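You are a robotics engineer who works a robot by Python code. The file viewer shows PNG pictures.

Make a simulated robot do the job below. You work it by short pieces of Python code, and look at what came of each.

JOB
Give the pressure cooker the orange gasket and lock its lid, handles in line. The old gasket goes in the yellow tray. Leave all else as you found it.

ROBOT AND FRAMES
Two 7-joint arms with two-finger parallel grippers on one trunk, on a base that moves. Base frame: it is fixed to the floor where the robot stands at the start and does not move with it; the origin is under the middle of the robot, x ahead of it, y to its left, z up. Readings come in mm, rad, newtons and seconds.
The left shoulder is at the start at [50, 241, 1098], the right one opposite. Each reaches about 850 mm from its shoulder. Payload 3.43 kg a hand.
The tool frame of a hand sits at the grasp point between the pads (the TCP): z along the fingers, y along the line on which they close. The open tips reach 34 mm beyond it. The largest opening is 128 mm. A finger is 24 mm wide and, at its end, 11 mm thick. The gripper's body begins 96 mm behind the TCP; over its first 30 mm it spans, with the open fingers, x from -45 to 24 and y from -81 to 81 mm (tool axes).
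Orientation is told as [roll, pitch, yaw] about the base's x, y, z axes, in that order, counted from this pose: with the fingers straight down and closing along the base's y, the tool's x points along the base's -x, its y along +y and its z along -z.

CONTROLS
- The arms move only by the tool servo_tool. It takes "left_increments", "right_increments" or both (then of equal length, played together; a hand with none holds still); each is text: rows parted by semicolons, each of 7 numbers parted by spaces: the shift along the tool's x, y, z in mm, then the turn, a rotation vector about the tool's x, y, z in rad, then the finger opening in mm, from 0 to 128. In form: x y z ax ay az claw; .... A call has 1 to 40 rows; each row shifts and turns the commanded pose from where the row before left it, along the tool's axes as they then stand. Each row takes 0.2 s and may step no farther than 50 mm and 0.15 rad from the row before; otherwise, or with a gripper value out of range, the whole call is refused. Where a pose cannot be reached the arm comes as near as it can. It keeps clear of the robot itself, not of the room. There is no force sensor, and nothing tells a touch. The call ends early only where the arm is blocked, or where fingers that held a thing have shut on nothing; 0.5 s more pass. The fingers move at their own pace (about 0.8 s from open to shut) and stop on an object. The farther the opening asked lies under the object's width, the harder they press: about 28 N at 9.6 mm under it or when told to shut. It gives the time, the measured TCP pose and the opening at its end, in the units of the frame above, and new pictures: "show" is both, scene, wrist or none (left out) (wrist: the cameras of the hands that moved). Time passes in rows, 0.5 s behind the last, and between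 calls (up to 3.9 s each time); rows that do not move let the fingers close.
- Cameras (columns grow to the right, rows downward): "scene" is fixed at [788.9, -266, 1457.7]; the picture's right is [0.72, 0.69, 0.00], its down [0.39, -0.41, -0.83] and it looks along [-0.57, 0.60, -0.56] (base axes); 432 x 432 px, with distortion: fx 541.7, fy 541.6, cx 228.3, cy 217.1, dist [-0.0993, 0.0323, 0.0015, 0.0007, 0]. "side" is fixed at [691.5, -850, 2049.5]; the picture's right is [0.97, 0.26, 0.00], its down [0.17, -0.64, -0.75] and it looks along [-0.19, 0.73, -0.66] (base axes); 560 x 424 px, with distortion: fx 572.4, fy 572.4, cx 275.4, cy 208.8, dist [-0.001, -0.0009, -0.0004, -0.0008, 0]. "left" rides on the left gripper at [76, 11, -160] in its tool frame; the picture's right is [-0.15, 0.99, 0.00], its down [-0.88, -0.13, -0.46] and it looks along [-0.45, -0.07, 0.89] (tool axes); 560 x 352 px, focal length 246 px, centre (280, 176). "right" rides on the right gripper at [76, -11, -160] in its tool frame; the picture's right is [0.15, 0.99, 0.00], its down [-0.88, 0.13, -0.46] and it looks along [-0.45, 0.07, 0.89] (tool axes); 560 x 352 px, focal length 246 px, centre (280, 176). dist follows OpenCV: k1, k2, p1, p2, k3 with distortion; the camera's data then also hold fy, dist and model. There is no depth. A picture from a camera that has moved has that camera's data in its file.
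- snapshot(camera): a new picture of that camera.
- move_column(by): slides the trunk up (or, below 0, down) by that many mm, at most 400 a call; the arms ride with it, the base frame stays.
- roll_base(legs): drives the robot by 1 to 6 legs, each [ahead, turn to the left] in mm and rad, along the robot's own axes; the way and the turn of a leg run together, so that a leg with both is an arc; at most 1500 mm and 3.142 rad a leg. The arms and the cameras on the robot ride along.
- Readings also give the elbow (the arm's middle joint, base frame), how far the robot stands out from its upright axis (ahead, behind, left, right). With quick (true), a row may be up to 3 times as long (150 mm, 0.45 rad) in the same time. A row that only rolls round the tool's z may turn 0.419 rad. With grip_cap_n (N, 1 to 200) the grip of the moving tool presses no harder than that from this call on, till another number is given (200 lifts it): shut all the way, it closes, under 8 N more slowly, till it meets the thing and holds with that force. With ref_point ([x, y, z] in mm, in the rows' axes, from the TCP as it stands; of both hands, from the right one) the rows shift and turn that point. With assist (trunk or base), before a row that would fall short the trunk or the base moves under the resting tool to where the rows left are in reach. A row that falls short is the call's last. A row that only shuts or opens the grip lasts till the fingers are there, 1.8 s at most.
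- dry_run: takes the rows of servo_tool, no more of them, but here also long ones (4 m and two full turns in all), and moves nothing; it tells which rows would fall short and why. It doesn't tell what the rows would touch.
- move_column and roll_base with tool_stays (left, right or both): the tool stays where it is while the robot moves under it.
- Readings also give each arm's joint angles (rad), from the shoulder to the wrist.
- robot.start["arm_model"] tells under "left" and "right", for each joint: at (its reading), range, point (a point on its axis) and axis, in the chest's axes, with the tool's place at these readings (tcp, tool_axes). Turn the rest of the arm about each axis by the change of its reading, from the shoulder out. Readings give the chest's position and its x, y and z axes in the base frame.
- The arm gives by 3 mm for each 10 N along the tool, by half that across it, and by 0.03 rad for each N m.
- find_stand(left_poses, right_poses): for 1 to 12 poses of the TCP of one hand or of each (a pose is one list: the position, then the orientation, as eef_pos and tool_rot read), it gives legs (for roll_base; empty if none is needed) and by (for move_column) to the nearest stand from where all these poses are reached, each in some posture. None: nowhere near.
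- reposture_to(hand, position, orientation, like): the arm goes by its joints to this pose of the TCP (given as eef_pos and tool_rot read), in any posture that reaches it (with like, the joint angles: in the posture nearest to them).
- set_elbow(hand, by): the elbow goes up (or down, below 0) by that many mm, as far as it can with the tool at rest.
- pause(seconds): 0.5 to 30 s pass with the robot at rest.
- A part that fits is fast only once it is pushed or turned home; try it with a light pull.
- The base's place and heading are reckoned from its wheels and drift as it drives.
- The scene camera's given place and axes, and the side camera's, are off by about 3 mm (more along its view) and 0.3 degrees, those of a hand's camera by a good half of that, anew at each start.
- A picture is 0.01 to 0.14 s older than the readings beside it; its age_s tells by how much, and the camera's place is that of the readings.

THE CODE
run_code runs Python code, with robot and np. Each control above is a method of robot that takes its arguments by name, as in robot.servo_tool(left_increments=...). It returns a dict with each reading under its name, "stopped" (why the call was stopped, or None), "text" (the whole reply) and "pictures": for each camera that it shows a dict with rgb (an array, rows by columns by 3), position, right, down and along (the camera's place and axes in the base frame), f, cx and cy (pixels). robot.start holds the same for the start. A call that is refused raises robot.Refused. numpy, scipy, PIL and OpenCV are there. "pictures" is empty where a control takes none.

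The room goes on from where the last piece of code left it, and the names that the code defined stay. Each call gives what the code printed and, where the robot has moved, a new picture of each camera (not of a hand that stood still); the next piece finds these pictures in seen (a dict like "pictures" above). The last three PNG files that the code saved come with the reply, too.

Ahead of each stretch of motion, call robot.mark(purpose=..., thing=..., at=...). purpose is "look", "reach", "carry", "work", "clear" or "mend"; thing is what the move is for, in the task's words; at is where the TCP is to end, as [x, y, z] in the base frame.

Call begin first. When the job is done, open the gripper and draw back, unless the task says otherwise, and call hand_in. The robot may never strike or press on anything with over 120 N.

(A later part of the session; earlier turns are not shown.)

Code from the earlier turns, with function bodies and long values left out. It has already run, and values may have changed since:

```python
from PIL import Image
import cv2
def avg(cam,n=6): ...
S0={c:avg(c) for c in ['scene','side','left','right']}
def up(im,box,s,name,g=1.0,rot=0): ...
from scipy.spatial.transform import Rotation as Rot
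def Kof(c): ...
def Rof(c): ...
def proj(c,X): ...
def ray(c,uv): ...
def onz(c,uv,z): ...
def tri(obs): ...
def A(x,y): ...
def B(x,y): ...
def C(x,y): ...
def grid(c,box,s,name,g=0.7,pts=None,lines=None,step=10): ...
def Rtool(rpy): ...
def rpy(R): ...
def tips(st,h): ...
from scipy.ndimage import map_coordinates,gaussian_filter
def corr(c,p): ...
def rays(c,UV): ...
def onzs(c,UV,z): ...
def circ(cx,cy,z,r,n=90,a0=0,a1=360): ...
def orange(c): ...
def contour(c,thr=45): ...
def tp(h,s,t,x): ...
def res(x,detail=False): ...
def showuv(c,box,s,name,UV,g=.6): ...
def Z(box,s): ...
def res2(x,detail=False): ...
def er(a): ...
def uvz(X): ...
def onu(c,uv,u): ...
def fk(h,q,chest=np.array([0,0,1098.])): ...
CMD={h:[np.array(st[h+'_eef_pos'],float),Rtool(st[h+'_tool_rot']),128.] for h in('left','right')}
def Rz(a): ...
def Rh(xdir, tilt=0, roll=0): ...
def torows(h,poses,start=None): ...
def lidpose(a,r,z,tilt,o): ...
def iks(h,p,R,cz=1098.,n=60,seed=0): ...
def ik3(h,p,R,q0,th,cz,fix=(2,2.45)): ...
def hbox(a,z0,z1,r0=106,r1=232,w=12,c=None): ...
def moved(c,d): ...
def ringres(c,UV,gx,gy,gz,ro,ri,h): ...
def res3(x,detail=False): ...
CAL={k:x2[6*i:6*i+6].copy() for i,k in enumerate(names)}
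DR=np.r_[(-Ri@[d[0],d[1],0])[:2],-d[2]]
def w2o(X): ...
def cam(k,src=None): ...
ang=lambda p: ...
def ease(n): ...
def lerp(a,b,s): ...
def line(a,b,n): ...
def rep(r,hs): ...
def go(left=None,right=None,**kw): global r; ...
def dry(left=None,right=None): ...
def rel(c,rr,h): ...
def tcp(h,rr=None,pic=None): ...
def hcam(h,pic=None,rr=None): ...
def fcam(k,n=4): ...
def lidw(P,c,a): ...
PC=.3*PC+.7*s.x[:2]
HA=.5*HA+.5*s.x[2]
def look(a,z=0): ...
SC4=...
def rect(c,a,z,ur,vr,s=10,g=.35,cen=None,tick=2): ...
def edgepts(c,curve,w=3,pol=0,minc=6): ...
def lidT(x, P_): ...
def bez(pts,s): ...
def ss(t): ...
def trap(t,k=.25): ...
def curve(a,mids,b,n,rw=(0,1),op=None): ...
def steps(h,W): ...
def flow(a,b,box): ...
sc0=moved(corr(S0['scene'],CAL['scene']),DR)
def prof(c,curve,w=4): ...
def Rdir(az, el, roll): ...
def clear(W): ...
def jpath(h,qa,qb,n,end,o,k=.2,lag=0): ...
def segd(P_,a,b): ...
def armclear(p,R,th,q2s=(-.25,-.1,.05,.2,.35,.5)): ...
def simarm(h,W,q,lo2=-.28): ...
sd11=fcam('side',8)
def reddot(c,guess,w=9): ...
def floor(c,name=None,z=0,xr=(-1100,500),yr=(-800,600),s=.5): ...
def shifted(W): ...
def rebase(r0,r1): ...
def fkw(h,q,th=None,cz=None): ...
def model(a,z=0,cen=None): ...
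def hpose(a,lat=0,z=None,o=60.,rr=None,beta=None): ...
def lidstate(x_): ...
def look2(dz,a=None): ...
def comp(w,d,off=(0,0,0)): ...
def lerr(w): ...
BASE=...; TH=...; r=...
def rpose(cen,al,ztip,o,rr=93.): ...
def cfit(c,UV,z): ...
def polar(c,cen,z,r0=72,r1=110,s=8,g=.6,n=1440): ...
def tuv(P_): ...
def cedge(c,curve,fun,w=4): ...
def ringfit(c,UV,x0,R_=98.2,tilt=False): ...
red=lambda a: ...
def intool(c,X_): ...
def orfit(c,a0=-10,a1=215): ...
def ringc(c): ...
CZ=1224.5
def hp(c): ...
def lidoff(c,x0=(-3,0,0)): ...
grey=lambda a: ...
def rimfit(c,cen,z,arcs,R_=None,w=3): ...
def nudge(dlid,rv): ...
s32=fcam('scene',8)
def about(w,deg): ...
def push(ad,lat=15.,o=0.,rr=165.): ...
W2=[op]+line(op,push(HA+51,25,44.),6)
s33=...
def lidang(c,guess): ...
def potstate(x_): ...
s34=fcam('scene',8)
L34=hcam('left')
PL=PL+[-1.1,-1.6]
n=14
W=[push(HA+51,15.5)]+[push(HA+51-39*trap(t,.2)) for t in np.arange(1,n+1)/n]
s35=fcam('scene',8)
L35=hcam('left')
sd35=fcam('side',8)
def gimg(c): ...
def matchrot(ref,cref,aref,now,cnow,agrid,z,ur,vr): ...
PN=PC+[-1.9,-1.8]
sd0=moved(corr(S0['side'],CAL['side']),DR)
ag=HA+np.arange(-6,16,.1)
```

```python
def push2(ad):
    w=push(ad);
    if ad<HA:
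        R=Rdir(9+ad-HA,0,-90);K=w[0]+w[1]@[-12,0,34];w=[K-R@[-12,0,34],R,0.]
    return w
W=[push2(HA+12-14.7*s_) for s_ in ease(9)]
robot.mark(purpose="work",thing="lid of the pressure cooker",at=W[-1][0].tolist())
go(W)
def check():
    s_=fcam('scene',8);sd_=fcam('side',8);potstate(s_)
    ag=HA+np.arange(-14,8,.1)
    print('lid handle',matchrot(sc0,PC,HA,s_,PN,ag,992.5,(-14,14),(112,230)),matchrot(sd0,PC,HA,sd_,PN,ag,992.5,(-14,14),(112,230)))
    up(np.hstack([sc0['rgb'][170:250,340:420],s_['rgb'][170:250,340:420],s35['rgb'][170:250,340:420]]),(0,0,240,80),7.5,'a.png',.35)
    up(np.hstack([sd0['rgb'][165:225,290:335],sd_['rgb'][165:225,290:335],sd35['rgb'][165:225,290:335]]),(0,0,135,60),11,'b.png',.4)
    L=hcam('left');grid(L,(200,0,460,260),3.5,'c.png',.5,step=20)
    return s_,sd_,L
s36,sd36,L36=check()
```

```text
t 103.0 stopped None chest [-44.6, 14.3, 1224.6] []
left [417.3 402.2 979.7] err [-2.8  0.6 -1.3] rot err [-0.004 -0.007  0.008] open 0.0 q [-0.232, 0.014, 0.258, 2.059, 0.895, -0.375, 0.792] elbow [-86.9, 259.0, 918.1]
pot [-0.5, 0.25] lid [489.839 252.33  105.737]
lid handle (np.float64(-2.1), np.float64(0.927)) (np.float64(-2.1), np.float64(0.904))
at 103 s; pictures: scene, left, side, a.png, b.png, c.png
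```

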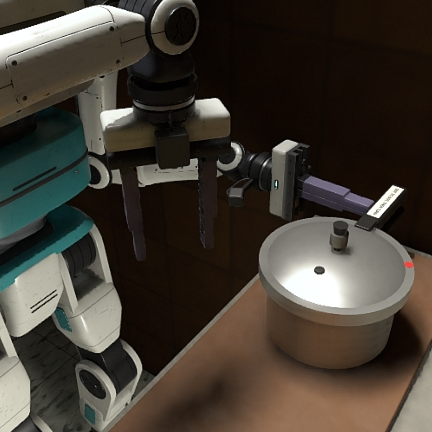

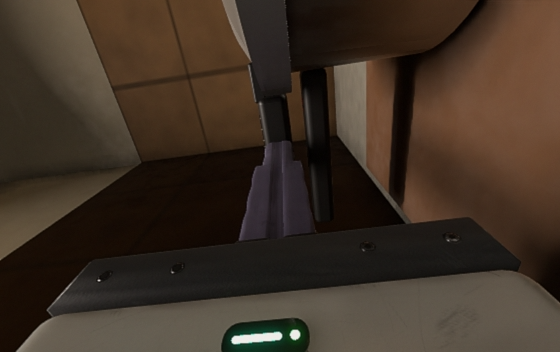

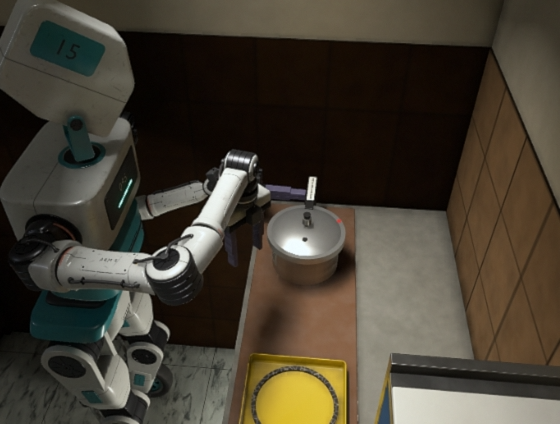

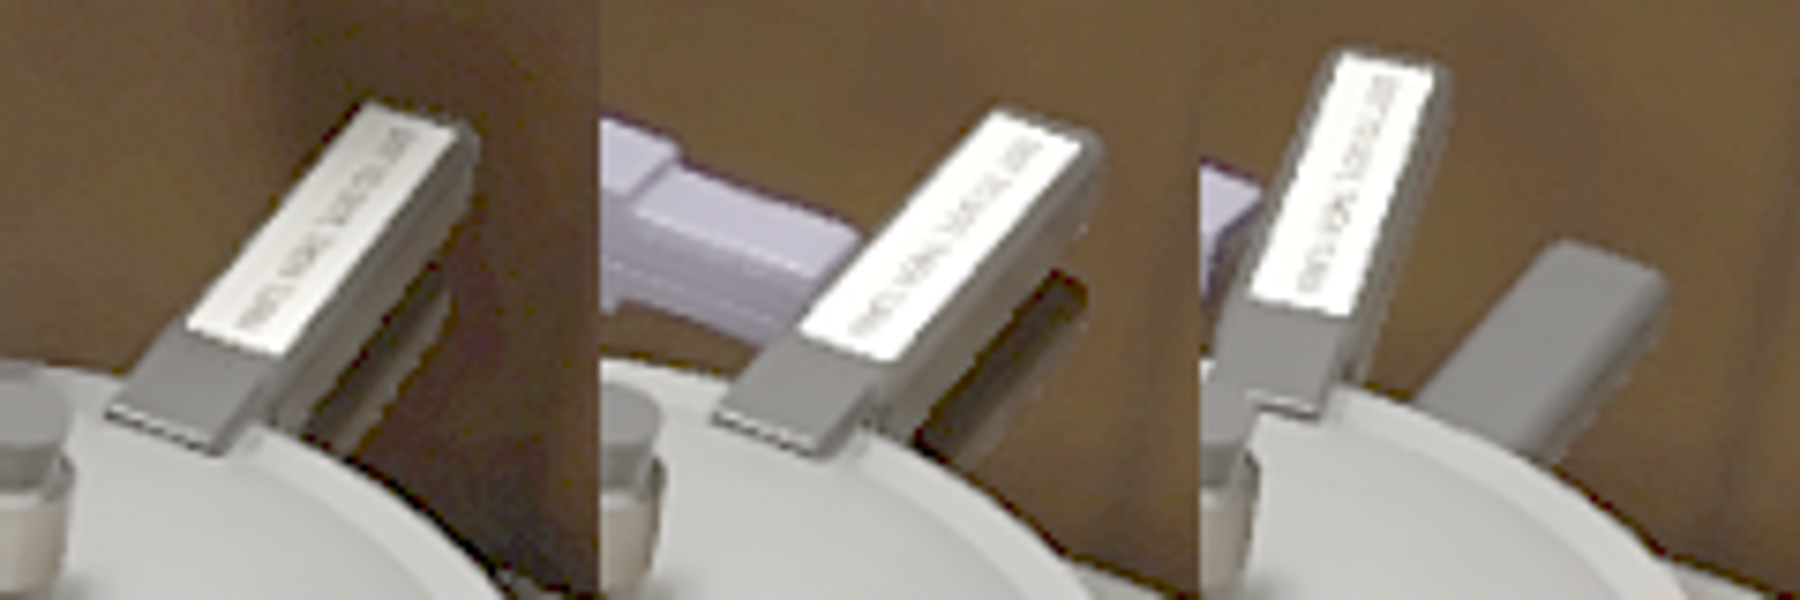

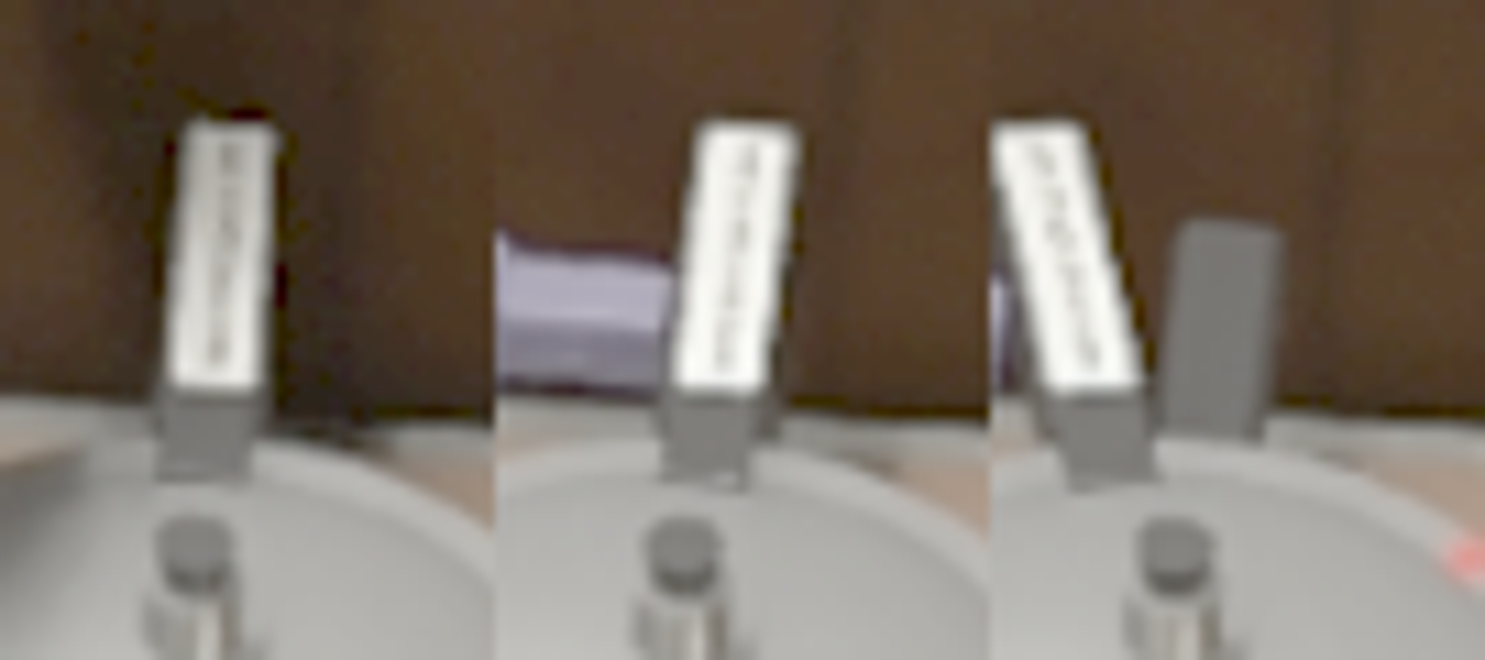

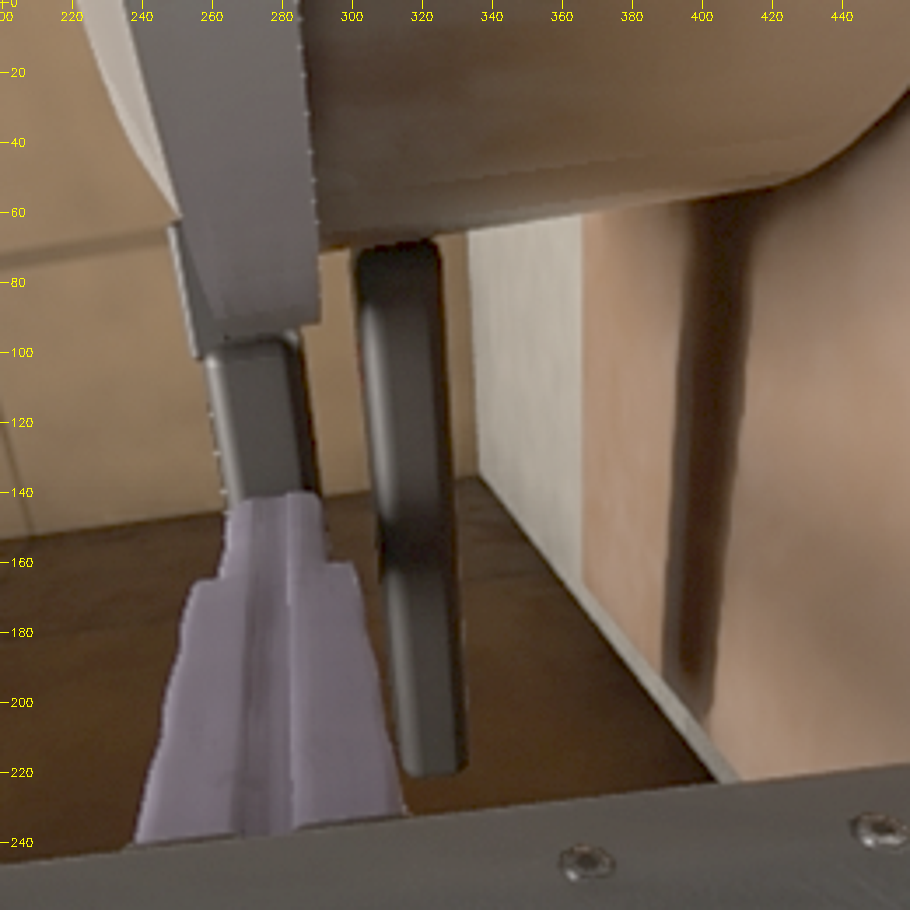

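```python
s36=fcam('scene',20)
PN2=PN+[.6,.3]
def hprof(c,cen,a,z,vr=(185,222)):
    u=np.arange(-25,40,.25);v=np.arange(*vr,.5);U_,V_=np.meshgrid(u,v)
    uv=proj(c,lidw(np.c_[U_.ravel(),V_.ravel(),np.full(U_.size,z)],cen,a))
    return u,np.stack([map_coordinates(c['rgb'][...,k].astype(float),uv.T[::-1],order=3).reshape(U_.shape).mean(0) for k in range(3)],1)
im=np.full((900,1300,3),255,np.uint8)
for (c,cen,a_),col in zip([(sc0,PC,HA),(s36,PN2,HA-1.9)],[(0,0,255),(255,0,0)]):
    u,p=hprof(c,cen,a_,955)
    y=np.log(p[:,2].clip(0)+3);cv2.polylines(im,[np.c_[(u+25)*20,890-(y-1)*190].astype(np.int32)],False,col,2)
for t in range(-25,40):cv2.line(im,((t+25)*20,0),((t+25)*20,900 if t%5==0 else 15),(200,200,200),1)
Image.fromarray(im).save('a.png')
Image.fromarray(np.hstack([rect(sc0,HA,955,(-50,40),(140,310),6,.33,PC),rect(s36,HA-1.9,955,(-50,40),(140,310),6,.33,PN2),rect(SC4,HA,955,(-50,40),(140,310),6,.33,PC)])).save('b.png')
```

```text
at 103 s; pictures: a.png, b.png
```

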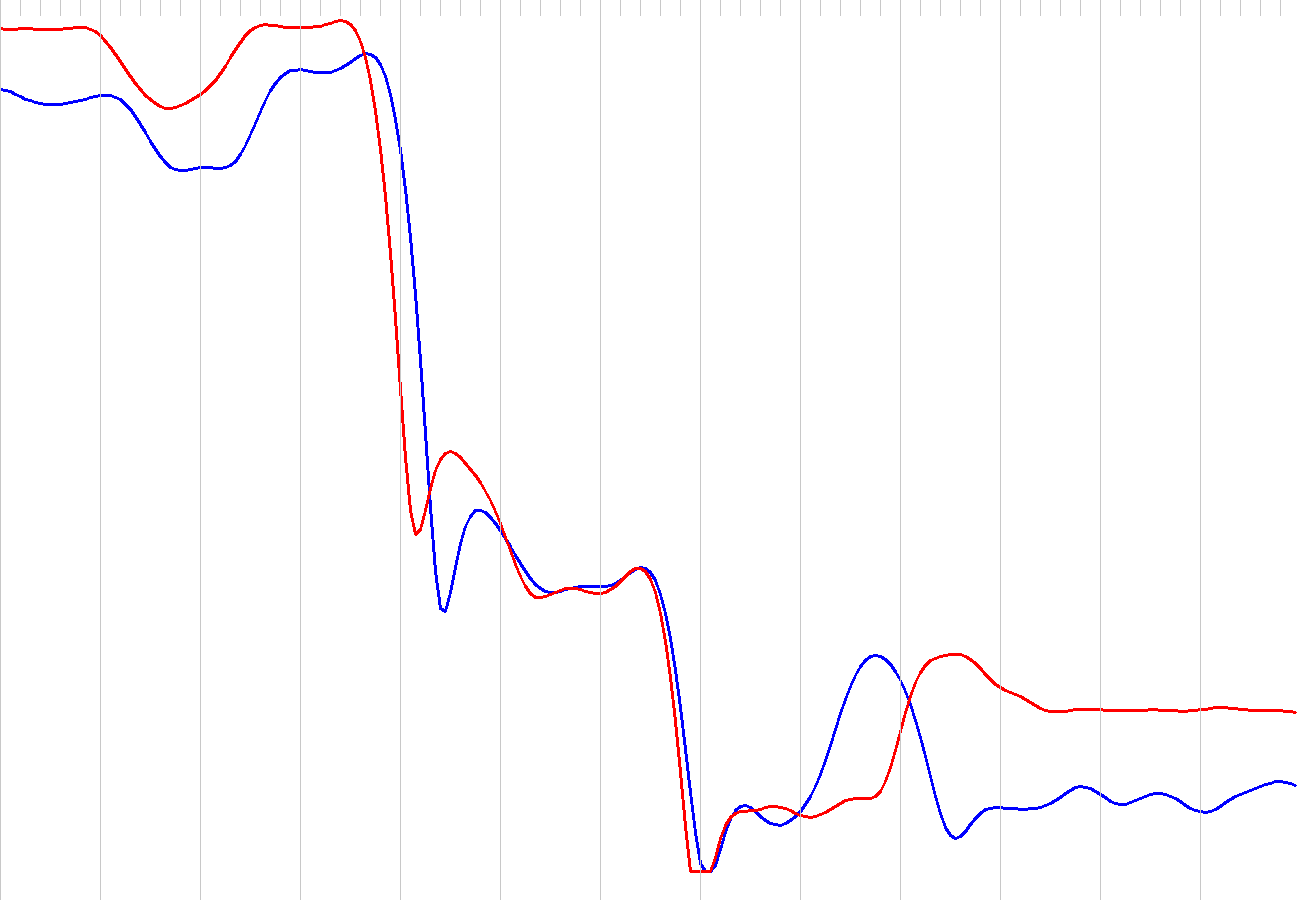

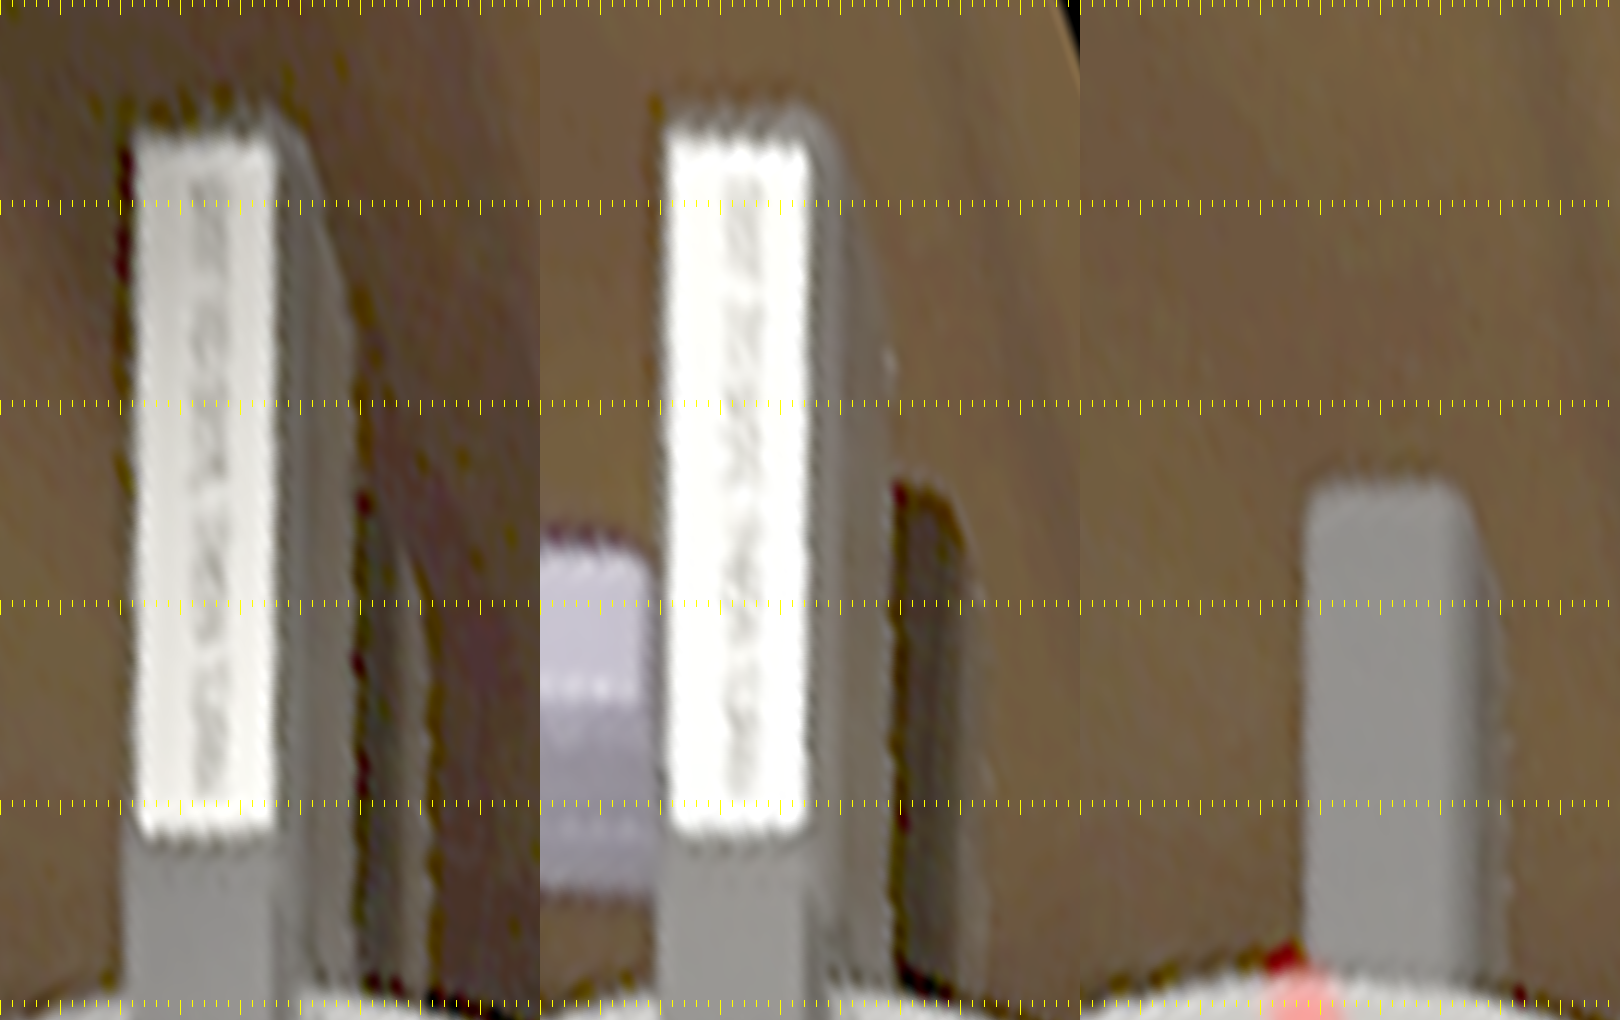

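```python
PL=PL+[.6,.3];AF=HA-2.4
def sq(pitch,o,rr=172.,dz=0,du=0):
    R=Rdir(AF-90,-pitch,-90);return [np.r_[PL,972.+dz]+rr*er(AF)+du*er(AF-90),R,o]
for back in(0,45):
    p,R,_=sq(90.5,0);p=p+back*er(TH)-BASE;q=np.array([1.,0,.3,1.1,0,-1.9,1.5])
    for q2 in(-.25,-.1,0,.1,.3):
        q,c_,e=ik3('left',p,R,q,TH,CZ,(1,q2));print(back,q.round(2),uvz(Rz(TH)@e+BASE-back*er(TH)),c_<1e-8)
print(uvz(CMD['left'][0]),uvz(sq(90,0)[0]))
```

```text
0 [ 1.13 -0.25  0.76  1.17 -0.86 -1.96  0.93] [[-236.6   25.2 1107.8]] True
0 [ 1.02 -0.1   0.46  1.17 -0.51 -2.08  1.09] [[-244.2   66.4 1078.7]] True
0 [ 0.98  0.    0.29  1.17 -0.29 -2.13  1.21] [[-248.9   94.2 1068.6]] True
0 [ 0.96  0.1   0.13  1.17 -0.07 -2.14  1.33] [[-253.5  122.1 1064.4]] True
0 [ 0.97  0.3  -0.18  1.17  0.37 -2.11  1.57] [[-262.1  176.7 1071.7]] True
45 [ 1.45 -0.25  1.33  0.83 -1.35 -1.65  0.97] [[-259.    30.7 1191.8]] True
45 [ 1.22 -0.1   0.65  0.83 -0.67 -1.89  1.12] [[-266.5   69.5 1132.4]] True
45 [ 1.16 -0.    0.37  0.83 -0.37 -1.94  1.23] [[-270.8   95.8 1118.3]] True
45 [ 1.14  0.1   0.13  0.83 -0.09 -1.97  1.35] [[-274.8  122.  1112.6]] True
45 [ 1.16  0.3  -0.34  0.83  0.46 -1.93  1.57] [[-282.2  173.5 1121.9]] True
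[[-45.8 155.3 981. ]] [[  3.8 172.1 972. ]]
at 103 s; pictures: none, as the robot has not moved
```

```python
def wrap(t,o):
    pitch=90.5*t;R=Rdir(AF-90,-pitch,-90)
    s_=44*(1-t)+18*np.sin(np.pi*min(1,t/.6))**1*(1-t)
    v=160.4+(180-160.4)*ss(t);z=965+16*(1-ss(t/.7))
    C_=np.r_[PL,z]+v*er(AF)+1.5*er(AF-90);return [C_-(s_+7)*R[:,2],R,o]
d0=CMD['left'][0]-wrap(0,0)[0];print(d0)
def wrap2(t,o): w=wrap(t,o);w[0]=w[0]+d0*(1-t);return w
def gap(w):
    ob=np.array([np.r_[PL,z]+172*er(AF)+u*er(AF-90) for u in(-15,19) for z in np.linspace(937,993,15)]+[np.r_[PL,993]+172*er(AF)+u*er(AF-90) for u in np.linspace(-15,19,9)])
    L=(ob-w[0])@w[1];dy=np.maximum(np.maximum(w[2]/2-abs(L[:,1]),abs(L[:,1])-w[2]/2-16),0);dz=np.maximum(L[:,2]-34,0);return np.hypot(dy,dz).min().round()
WA=[wrap2(.75*trap(t),0. if t<.15 else 86.) for t in np.arange(1,13)/12]
WB=[wrap2(.75+.25*s_,66.) for s_ in ease(6)]
print(steps('left',WA+WB),[float(gap(w)) for w in WA+WB],clear(WA+WB)[:,0].max(),clear(WA+WB)[:,1].min())
print(simarm('left',WA+WB,r['left_joint angles'])[:,:10].round(2)[::3])
if dry(WA+WB):
    robot.mark(purpose="reach",thing="handles of the pressure cooker",at=WB[-1][0].tolist())
    go(WA);print(uvz(r['left_elbow']))
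```

```text
[ 1.486 -7.135  0.   ]
(np.float64(10.2), 0.1316269144212393) [0.0, 6.0, 12.0, 16.0, 17.0, 16.0, 14.0, 13.0, 13.0, 15.0, 16.0, 16.0, 7.0, 8.0, 11.0, 13.0, 15.0, 15.0] 228.4 901.2408111670632
[[  -0.21   -0.02    0.28    2.08    0.83   -0.45    0.82  -80.27  251.1   917.38]
 [  -0.02   -0.11    0.36    2.24    0.41   -1.04    1.12  -16.92  236.91  915.27]
 [   0.33    0.01    0.29    2.1     0.18   -1.62    1.3    81.69  288.47  938.  ]
 [   0.62    0.1     0.2     1.77    0.09   -1.94    1.35  153.1   324.7   985.85]
 [   0.71    0.11    0.18    1.64    0.07   -2.01    1.35  171.2   332.81 1003.81]
 [   0.89    0.14    0.11    1.31    0.02   -2.12    1.36  205.79  345.53 1047.75]]
every row is in reach
t 106.2 stopped stopped in row 4 (left hand): the arm was blocked; the commanded pose is now the measured one chest [-45.2, 15.2, 1225.5] ['stopped in row 4 (left hand): the arm was blocked; the commanded pose is now the measured one']
left [417.2 401.3 982.3] err [-43.8 -27.3   0.6] rot err [ 0.123 -1.095  0.02 ] open 85.6 q [-0.276, 0.421, 0.024, 2.129, -0.07, -0.37, 2.065] elbow [-111.9, 374.1, 946.9]
[[-575.4  213.1  946.9]]
at 106 s; pictures: scene, left, side
```

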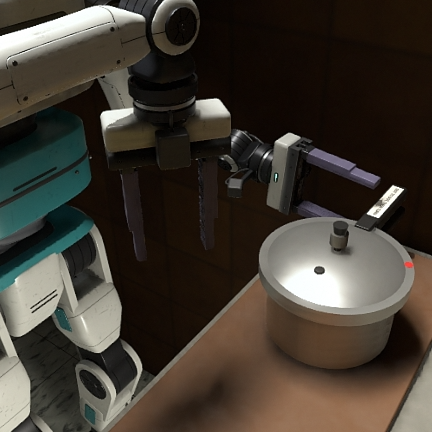

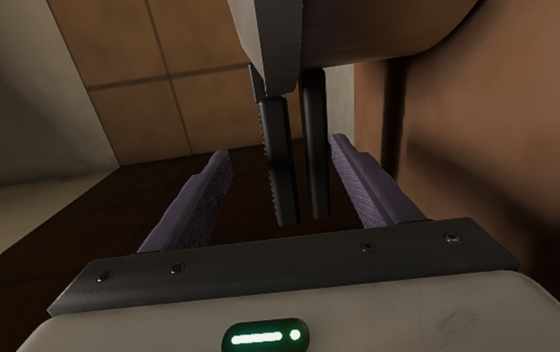

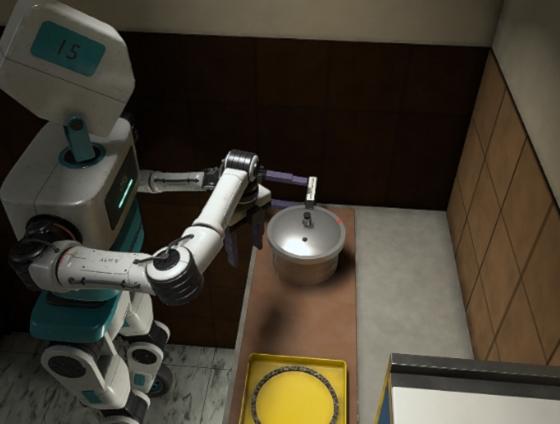

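```python
print(r['text'])
CMD['left']=[np.array(r['left_eef_pos'],float),Rtool(r['left_tool_rot']),86.]
s37=fcam('scene',8);potstate(s37);print(matchrot(sc0,PC,HA,s37,PN,HA+np.arange(-14,8,.1),992.5,(-14,14),(112,230)))
qs={};q=np.array(r['left_joint angles'])
for q2 in(.42,.3,.2,.15,.1,.05,0):
    q,c_,e=ik3('left',CMD['left'][0]-BASE,CMD['left'][1],q,TH,CZ,(1,q2));qs[q2]=q.copy();print(q.round(2),uvz(Rz(TH)@e+BASE))
def wrap3(t,o,start,vend=165.):
    R0_=start[1];R1=Rdir(AF-90,-90.5,-90);R=R0_@Rot.from_rotvec(Rot.from_matrix(R0_.T@R1).as_rotvec()*t).as_matrix()
    C1=np.r_[PL,965.]+vend*er(AF)+1.5*er(AF-90);l0=R0_.T@(start[0]-C1);l1=np.array([0,0,-7.])
    l=l1+(l0-l1)*np.array([1-t,1-ss(t/.7),(1-t)**1.3]);return [C1+R@l,R,o]
for back in(55,65):
    B0=BASE.copy();BASE=B0-back*er(TH);start=[CMD['left'][0]-back*er(TH),CMD['left'][1],86.]
    Wt=[wrap3(trap(t),86.,start) for t in np.arange(1,17)/16];S=simarm('left',Wt,qs[.15]);BASE=B0
    print(back,[float(gap(w)) for w in Wt]);print(np.c_[S[:,:7],uvz(S[:,7:10])].round(2)[1::2])
```

```text
t: 106.2
left_eef_pos: [417.2, 401.3, 982.3]
left_tool_rot: [-1.488, 0.016, 1.702]
left_opening: 85.6
left_joint angles: [-0.276, 0.421, 0.024, 2.129, -0.07, -0.37, 2.065]
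left_elbow: [-111.9, 374.1, 946.9]
right_eef_pos: [378.1, 62.0, 1086.3]
right_tool_rot: [-0.002, -0.001, -0.523]
right_opening: 69.4
right_joint angles: [1.791, 0.283, -1.527, 1.635, -1.353, 1.663, -1.089]
right_elbow: [346.3, -233.2, 1293.0]
left joints allow a turn about the tool's z of: [6.283, -1.92]
trunk travel left (down, up): [-396.0, 5.0]
robot x, y, heading: [-43.2, 14.2, 0.164]
stands out: [557.0, 280.0, 430.0, 363.0]
chest position: [-45.2, 15.2, 1225.5]
chest axes: [[0.9868, 0.1617, 0.0], [-0.1617, 0.9868, -0.0001], [0.0, 0.0001, 1.0]]
stopped in row 4 (left hand): the arm was blocked; the commanded pose is now the measured one
pot [-0.5, 0.25] lid [489.844 252.335 105.74 ]
(np.float64(-2.2), np.float64(0.891))
[-0.27  0.42  0.02  2.13 -0.07 -0.37  2.07] [[-574.8  214.6  946.7]]
[-0.27  0.3   0.09  2.13  0.18 -0.38  1.73] [[-576.1  181.2  934.1]]
[-0.25  0.2   0.15  2.13  0.37 -0.41  1.47] [[-574.6  152.3  926. ]]
[-0.25  0.15  0.17  2.13  0.45 -0.43  1.35] [[-572.8  137.6  922.9]]
[-0.24  0.1   0.2   2.13  0.52 -0.45  1.24] [[-570.5  122.9  920.4]]
[-0.22  0.05  0.23  2.13  0.58 -0.48  1.14] [[-567.5  108.   918.6]]
[-0.21 -0.    0.26  2.13  0.64 -0.51  1.05] [[-563.9   93.1  917.4]]
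55 [60.0, 56.0, 49.0, 41.0, 35.0, 30.0, 22.0, 14.0, 13.0, 14.0, 17.0, 19.0, 22.0, 24.0, 25.0, 25.0]
[[  -0.19    0.14    0.19    2.15    0.41   -0.57    1.38 -611.5   133.7   919.8 ]
 [  -0.      0.16    0.19    2.17    0.32   -0.96    1.47 -553.4   139.8   918.9 ]
 [   0.27    0.21    0.13    2.07    0.29   -1.36    1.54 -473.2   156.6   938.4 ]
 [   0.52    0.24    0.06    1.86    0.28   -1.64    1.56 -407.1   164.3   973.  ]
 [   0.73    0.25   -0.01    1.58    0.27   -1.82    1.56 -356.7   163.7  1014.5 ]
 [   0.94    0.23   -0.08    1.22    0.25   -1.91    1.53 -316.9   157.6  1062.5 ]
 [   1.12    0.21   -0.13    0.87    0.23   -1.92    1.49 -291.    149.1  1108.6 ]
 [   1.19    0.19   -0.15    0.72    0.22   -1.91    1.47 -282.4   144.8  1129.4 ]]
65 [69.0, 64.0, 56.0, 46.0, 38.0, 33.0, 25.0, 16.0, 13.0, 14.0, 17.0, 19.0, 22.0, 24.0, 25.0, 25.0]
[[  -0.19    0.14    0.19    2.15    0.41   -0.57    1.38 -620.7   133.7   919.7 ]
 [   0.01    0.16    0.19    2.17    0.32   -0.97    1.47 -560.    140.    919.1 ]
 [   0.29    0.21    0.13    2.05    0.28   -1.37    1.54 -477.6   156.5   940.4 ]
 [   0.54    0.24    0.05    1.83    0.28   -1.63    1.56 -410.9   163.5   976.9 ]
 [   0.76    0.24   -0.02    1.53    0.26   -1.8     1.55 -360.7   162.2  1020.3 ]
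 [   0.97    0.22   -0.08    1.16    0.24   -1.88    1.52 -321.1   155.3  1071.  ]
 [   1.16    0.19   -0.13    0.78    0.22   -1.88    1.48 -295.1   145.7  1121.9 ]
 [   1.25    0.18   -0.15    0.6     0.21   -1.85    1.46 -286.3   140.6  1147.3 ]]
at 106 s; pictures: none, as the robot has not moved
```

```python
robot.mark(purpose="mend",thing="handles of the pressure cooker",at=(CMD['left'][0]-62*er(TH)).tolist())
r=robot.set_elbow(hand='left',by=-33.);rep(r,['left']);print(uvz(r['left_elbow']))
if r['stopped'] is None and uvz(r['left_elbow'])[0,1]<160:
    rb=r;r=robot.roll_base(legs=[[-62,0]]);BASE,TH=rebase(rb,r);rep(r,['left','right'])
L38=hcam('left');s38=fcam('scene')
grid(L38,(200,0,400,260),4,'a.png',.5,lines=hbox(AF,992.5,968.5,108,233,15,PL)+[circ(*PL,963.4,105.7)],step=20)
grid(s38,(240,130,432,300),5,'b.png',.5,pts=tips(r,'left')+np.r_[PN2-PL,0],step=20)
for vend in(165,180):
    Wt=[wrap3(trap(t),86.,CMD['left'],vend) for t in np.arange(1,17)/16];S=simarm('left',Wt,r['left_joint angles'])
    print([float(gap(w)) for w in Wt]);print(np.c_[S[:,:7],uvz(S[:,7:10])].round(2)[1::2])
```

```text
t 107.5 stopped None chest [-45.1, 14.7, 1225.5] []
left [417.2 400.8 982.3] err [ 0.  -0.5  0. ] rot err [-0.     0.    -0.001] open 85.6 q [-0.225, 0.045, 0.239, 2.129, 0.595, -0.482, 1.124] elbow [-85.5, 271.8, 919.7]
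[[-565.7  107.9  919.7]]
t 108.8 stopped None chest [-105.0, 4.2, 1224.5] []
left [356.9 392.8 983.5] err [-1.1  2.8  1.2] rot err [-0.     0.     0.001] open 85.6 q [-0.225, 0.047, 0.237, 2.129, 0.592, -0.482, 1.127] elbow [-147.0, 262.6, 918.6]
right [ 318.2   51.6 1087.4] err [0.  0.8 2.4] rot err [-0.003  0.001  0.   ] open 69.4 q [1.791, 0.283, -1.527, 1.635, -1.353, 1.663, -1.089] elbow [285.0, -245.1, 1293.2]
[65.0, 60.0, 53.0, 44.0, 36.0, 31.0, 24.0, 15.0, 13.0, 14.0, 17.0, 19.0, 22.0, 24.0, 25.0, 25.0]
[[  -0.16    0.01    0.26    2.16    0.51   -0.63    1.17 -608.7    96.8   915.6 ]
 [   0.04    0.01    0.27    2.17    0.34   -1.01    1.3  -547.1    97.5   915.6 ]
 [   0.3     0.07    0.22    2.06    0.23   -1.4     1.4  -466.9   115.3   935.7 ]
 [   0.54    0.12    0.15    1.84    0.17   -1.67    1.44 -402.4   127.9   971.2 ]
 [   0.75    0.14    0.09    1.55    0.14   -1.83    1.45 -354.    134.   1014.  ]
 [   0.96    0.15    0.04    1.19    0.1    -1.91    1.44 -316.    135.3  1064.1 ]
 [   1.14    0.15   -0.      0.82    0.08   -1.91    1.43 -291.3   133.4  1113.4 ]
 [   1.22    0.14   -0.02    0.66    0.07   -1.89    1.42 -283.1   132.   1136.7 ]]
[65.0, 60.0, 53.0, 44.0, 36.0, 31.0, 24.0, 15.0, 13.0, 14.0, 17.0, 19.0, 22.0, 24.0, 25.0, 25.0]
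[[  -0.16    0.01    0.26    2.16    0.51   -0.63    1.17 -608.7    97.4   915.6 ]
 [   0.04    0.02    0.27    2.17    0.35   -1.01    1.3  -547.2   100.1   915.7 ]
 [   0.3     0.09    0.22    2.05    0.24   -1.4     1.4  -467.1   120.2   936.1 ]
 [   0.54    0.14    0.16    1.84    0.2    -1.66    1.44 -402.8   134.6   972.1 ]
 [   0.75    0.17    0.1     1.54    0.16   -1.82    1.44 -354.4   141.8  1015.5 ]
 [   0.96    0.18    0.04    1.17    0.13   -1.9     1.43 -316.3   143.8  1066.4 ]
 [   1.15    0.18   -0.01    0.8     0.1    -1.9     1.41 -291.3   142.   1117.3 ]
 [   1.23    0.17   -0.03    0.62    0.08   -1.87    1.4  -282.9   140.4  1142.1 ]]
at 109 s; pictures: scene, right, left, side, a.png, b.png
```

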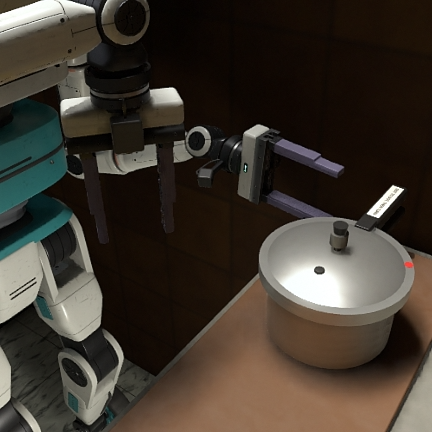

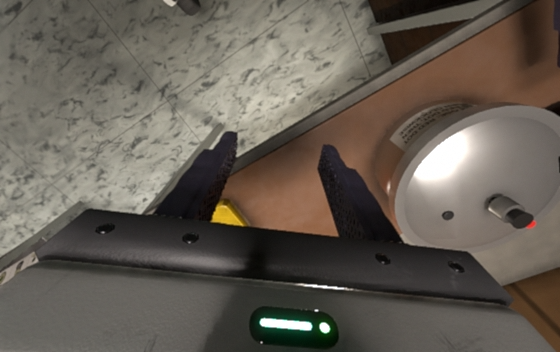

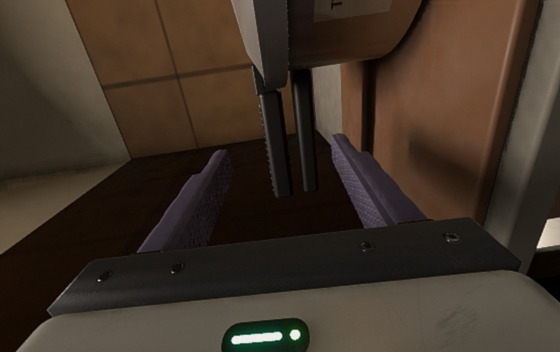

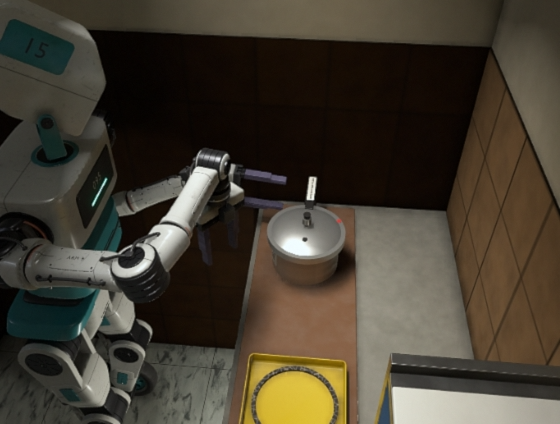

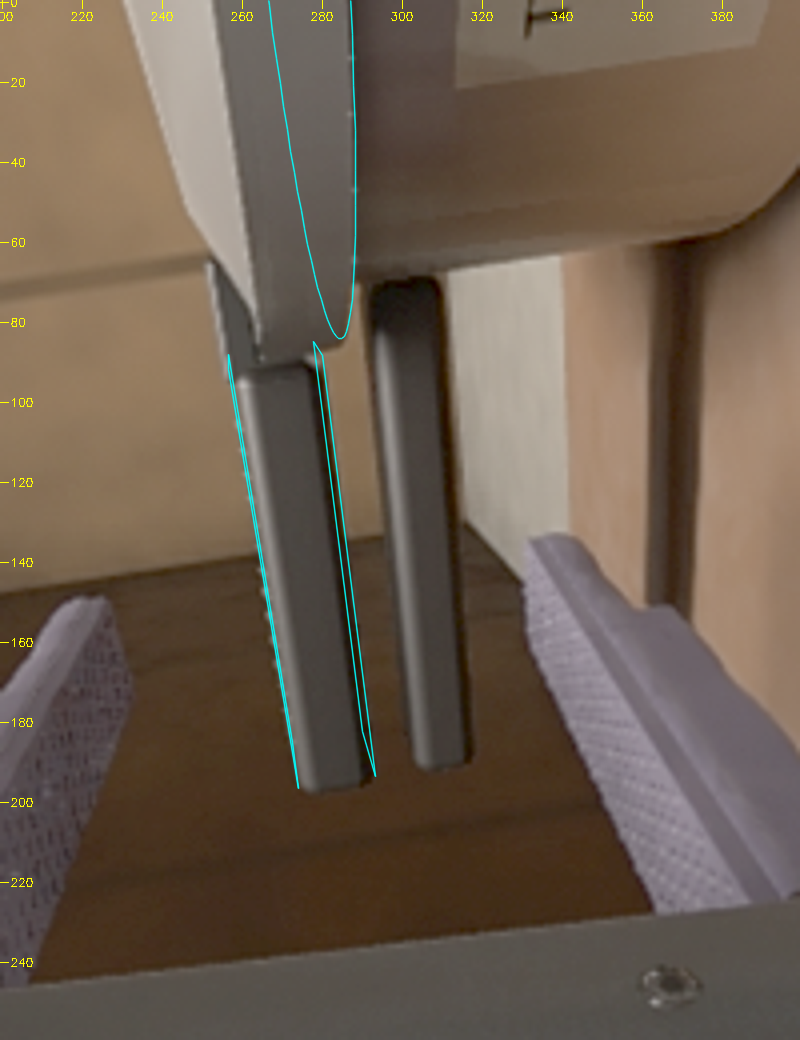

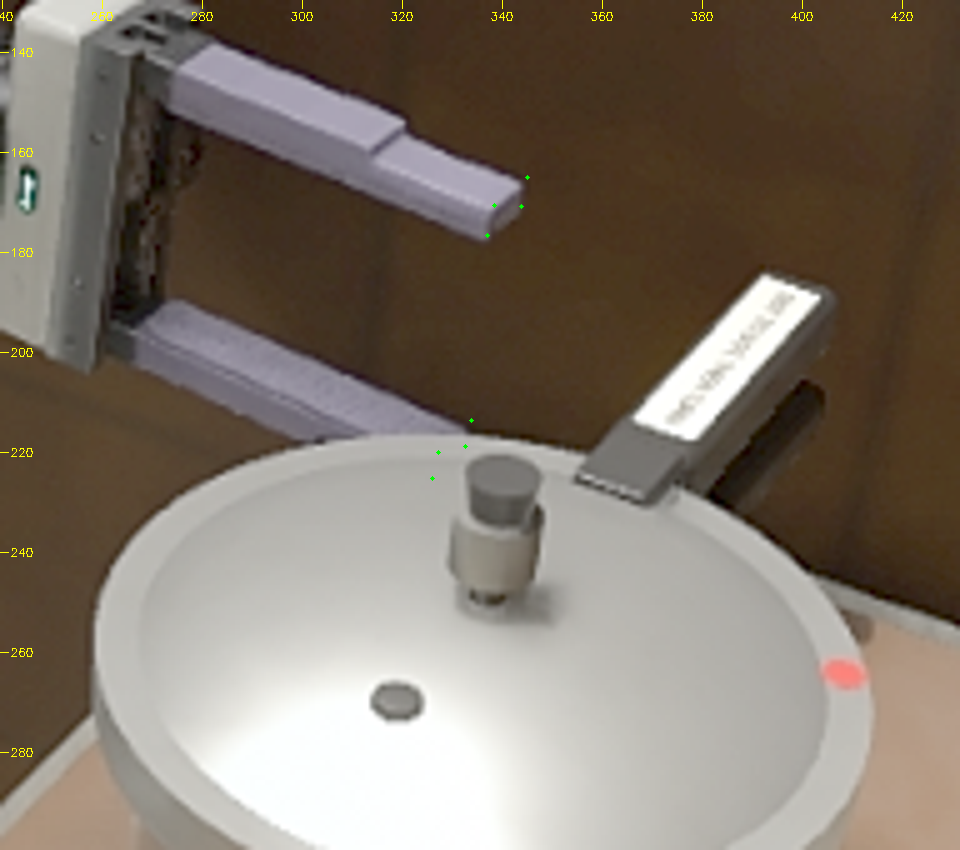

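```python
def wrap4(t,o,start,vend,ex,yaw):
    R0_=start[1];R1=Rdir(AF-90,-90.5,-90);R=R0_@Rot.from_rotvec(Rot.from_matrix(R0_.T@R1).as_rotvec()*t).as_matrix()
    R=R@Rot.from_euler('y',yaw*np.sin(np.pi*t),degrees=True).as_matrix()
    C1=np.r_[PL,965.]+vend*er(AF)+2*er(AF-90);l0=R0_.T@(start[0]-C1);l1=np.array([0,0,-7.])
    l=l1+(l0-l1)*np.array([1-ss((t-.2)/.6),1-ss(t/.5),(1-t)**ex]);return [C1+R@l,R,o]
sh=uvz(fkw('left',r['left_joint angles'])[2][1])[0]
for vend,ex,yaw in[(175,2.2,0),(175,2.2,6),(175,2.2,-6),(190,2.2,0),(150,2.2,0)]:
    Wt=[wrap4(t,86.,CMD['left'],vend,ex,yaw) for t in np.arange(1,13)/12];S=simarm('left',Wt,r['left_joint angles'])
    wr=uvz([w[0]-236*w[1][:,2] for w in Wt]);el=uvz(S[:,7:10]);out=el[:,1]-(sh[1]+(wr[:,1]-sh[1])*(el[:,0]-sh[0])/(wr[:,0]-sh[0]))
    print(vend,ex,yaw,'gap',min(gap(w) for w in Wt),'wall',clear(Wt)[:,0].max());print('  q1',S[:,0].round(2));print('  q2',S[:,1].round(2));print('  q6',S[:,5].round(2));print('  outboard',out.round())
```

```text
175 2.2 0 gap 11.0 wall 224.8
  q1 [-0.08  0.06  0.19  0.32  0.43  0.54  0.65  0.75  0.85  0.96  1.07  1.23]
  q2 [0.   0.01 0.03 0.06 0.09 0.11 0.13 0.15 0.16 0.16 0.16 0.16]
  q6 [-0.76 -0.99 -1.18 -1.34 -1.48 -1.6  -1.69 -1.77 -1.83 -1.88 -1.9  -1.87]
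  outboard [ 8. -2. -4. -2.  0.  3.  5.  6.  7.  7.  6.  4.]
175 2.2 6 gap 11.0 wall 239.0
  q1 [-0.09  0.05  0.18  0.31  0.42  0.54  0.65  0.75  0.85  0.96  1.08  1.23]
  q2 [0.05 0.09 0.14 0.18 0.21 0.23 0.25 0.26 0.26 0.25 0.23 0.2 ]
  q6 [-0.76 -0.98 -1.18 -1.34 -1.47 -1.58 -1.68 -1.75 -1.82 -1.86 -1.89 -1.87]
  outboard [23. 23. 24. 26. 27. 28. 28. 27. 27. 25. 22. 15.]
175 2.2 -6 gap 11.0 wall 223.4
  q1 [-0.07  0.07  0.2   0.33  0.44  0.55  0.65  0.75  0.85  0.96  1.07  1.23]
  q2 [-0.04 -0.07 -0.08 -0.06 -0.04 -0.01  0.02  0.04  0.06  0.08  0.09  0.11]
  q6 [-0.76 -0.98 -1.17 -1.33 -1.46 -1.58 -1.68 -1.76 -1.83 -1.88 -1.9  -1.87]
  outboard [ -8. -26. -32. -31. -27. -23. -20. -16. -14. -12. -10.  -7.]
190 2.2 0 gap 11.0 wall 239.7
  q1 [-0.08  0.06  0.19  0.32  0.43  0.54  0.65  0.75  0.86  0.96  1.09  1.25]
  q2 [0.   0.01 0.03 0.06 0.1  0.13 0.15 0.18 0.19 0.19 0.19 0.18]
  q6 [-0.76 -0.99 -1.18 -1.34 -1.48 -1.6  -1.69 -1.77 -1.83 -1.87 -1.89 -1.85]
  outboard [ 8. -2. -3. -1.  2.  4.  6.  8.  9.  9.  7.  4.]
150 2.2 0 gap 11.0 wall 203.8
  q1 [-0.08  0.06  0.19  0.32  0.43  0.54  0.64  0.74  0.84  0.94  1.06  1.21]
  q2 [0.   0.01 0.03 0.05 0.07 0.09 0.1  0.11 0.11 0.12 0.12 0.11]
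  q6 [-0.76 -0.99 -1.18 -1.34 -1.48 -1.6  -1.7  -1.78 -1.85 -1.89 -1.92 -1.9 ]
  outboard [ 8. -2. -4. -3. -1.  0.  2.  3.  4.  5.  4.  3.]
at 109 s; pictures: none, as the robot has not moved
```

```python
st0=list(CMD['left'])
def w5(t,o):
    yaw=(4*np.sin(2*np.pi*t)-1.5*np.sin(np.pi*t))/max(np.sin(np.pi*t),1e-6);return wrap4(t,o,st0,160.,2.0,yaw if t<1 else 0)
WA=[w5(.58*trap(t),90.) for t in np.arange(1,10)/9];WB=[w5(.58+.42*trap(t),90. if t<.5 else 56.) for t in np.arange(1,9)/8]
S=simarm('left',WA+WB,r['left_joint angles']);print(S[:,0].round(2),S[:,1].round(2),S[:,5].round(2),uvz(S[:,7:10])[:,1],sep='\n');print(steps('left',WA+WB),[float(gap(w)) for w in WA+WB])
if S[:3,1].min()>.02 and dry(WA+WB):
    robot.mark(purpose="reach",thing="handles of the pressure cooker",at=WB[-1][0].tolist())
    go(WA);ev=uvz(r['left_elbow'])[0,1];print(ev)
    if r['stopped'] is None and ev<140 and dry(WB):
        go(WB);print(uvz(r['left_elbow']))
L39=hcam('left');s39=fcam('scene')
grid(L39,(180,60,400,260),4.5,'a.png',.5,step=20)
grid(s39,(300,130,432,280),6,'b.png',.45,step=20)
```

```text
[-0.19 -0.1   0.04  0.18  0.3   0.42  0.53  0.61  0.63  0.65  0.72  0.8   0.89  0.98  1.08  1.18  1.21]
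[0.04 0.05 0.08 0.11 0.13 0.14 0.15 0.15 0.15 0.15 0.16 0.16 0.15 0.15 0.15 0.14 0.14]
[-0.55 -0.74 -0.97 -1.18 -1.35 -1.49 -1.6  -1.67 -1.69 -1.71 -1.76 -1.82 -1.87 -1.9  -1.91 -1.9  -1.89]
[104.3 107.5 117.9 126.7 132.  134.8 136.  136.4 136.5 136.5 136.4 135.9 134.9 133.8 132.7 131.8 131.5]
(np.float64(19.7), 0.13208880044390928) [63.0, 51.0, 38.0, 31.0, 23.0, 14.0, 13.0, 14.0, 15.0, 15.0, 16.0, 18.0, 3.0, 6.0, 8.0, 11.0, 11.0]
every row is in reach
t 110.8 stopped None chest [-104.9, 4.2, 1224.5] []
left [454.7 410.3 985.8] err [-0.8  2.2 -0.3] rot err [0.001 0.002 0.003] open 89.8 q [0.632, 0.141, 0.058, 1.682, 0.101, -1.702, 1.501] elbow [93.5, 325.4, 988.2]
132.2
every row is in reach
t 113.5 stopped None chest [-104.9, 4.3, 1224.5] []
left [471.2 415.8 972.8] err [1.3 1.4 0.8] rot err [ 0.005 -0.002  0.003] open 55.9 q [1.215, 0.138, -0.023, 0.661, 0.066, -1.885, 1.429] elbow [188.3, 338.8, 1136.2]
[[-284.7  130.3 1136.2]]
at 113 s; pictures: scene, left, side, a.png, b.png
```

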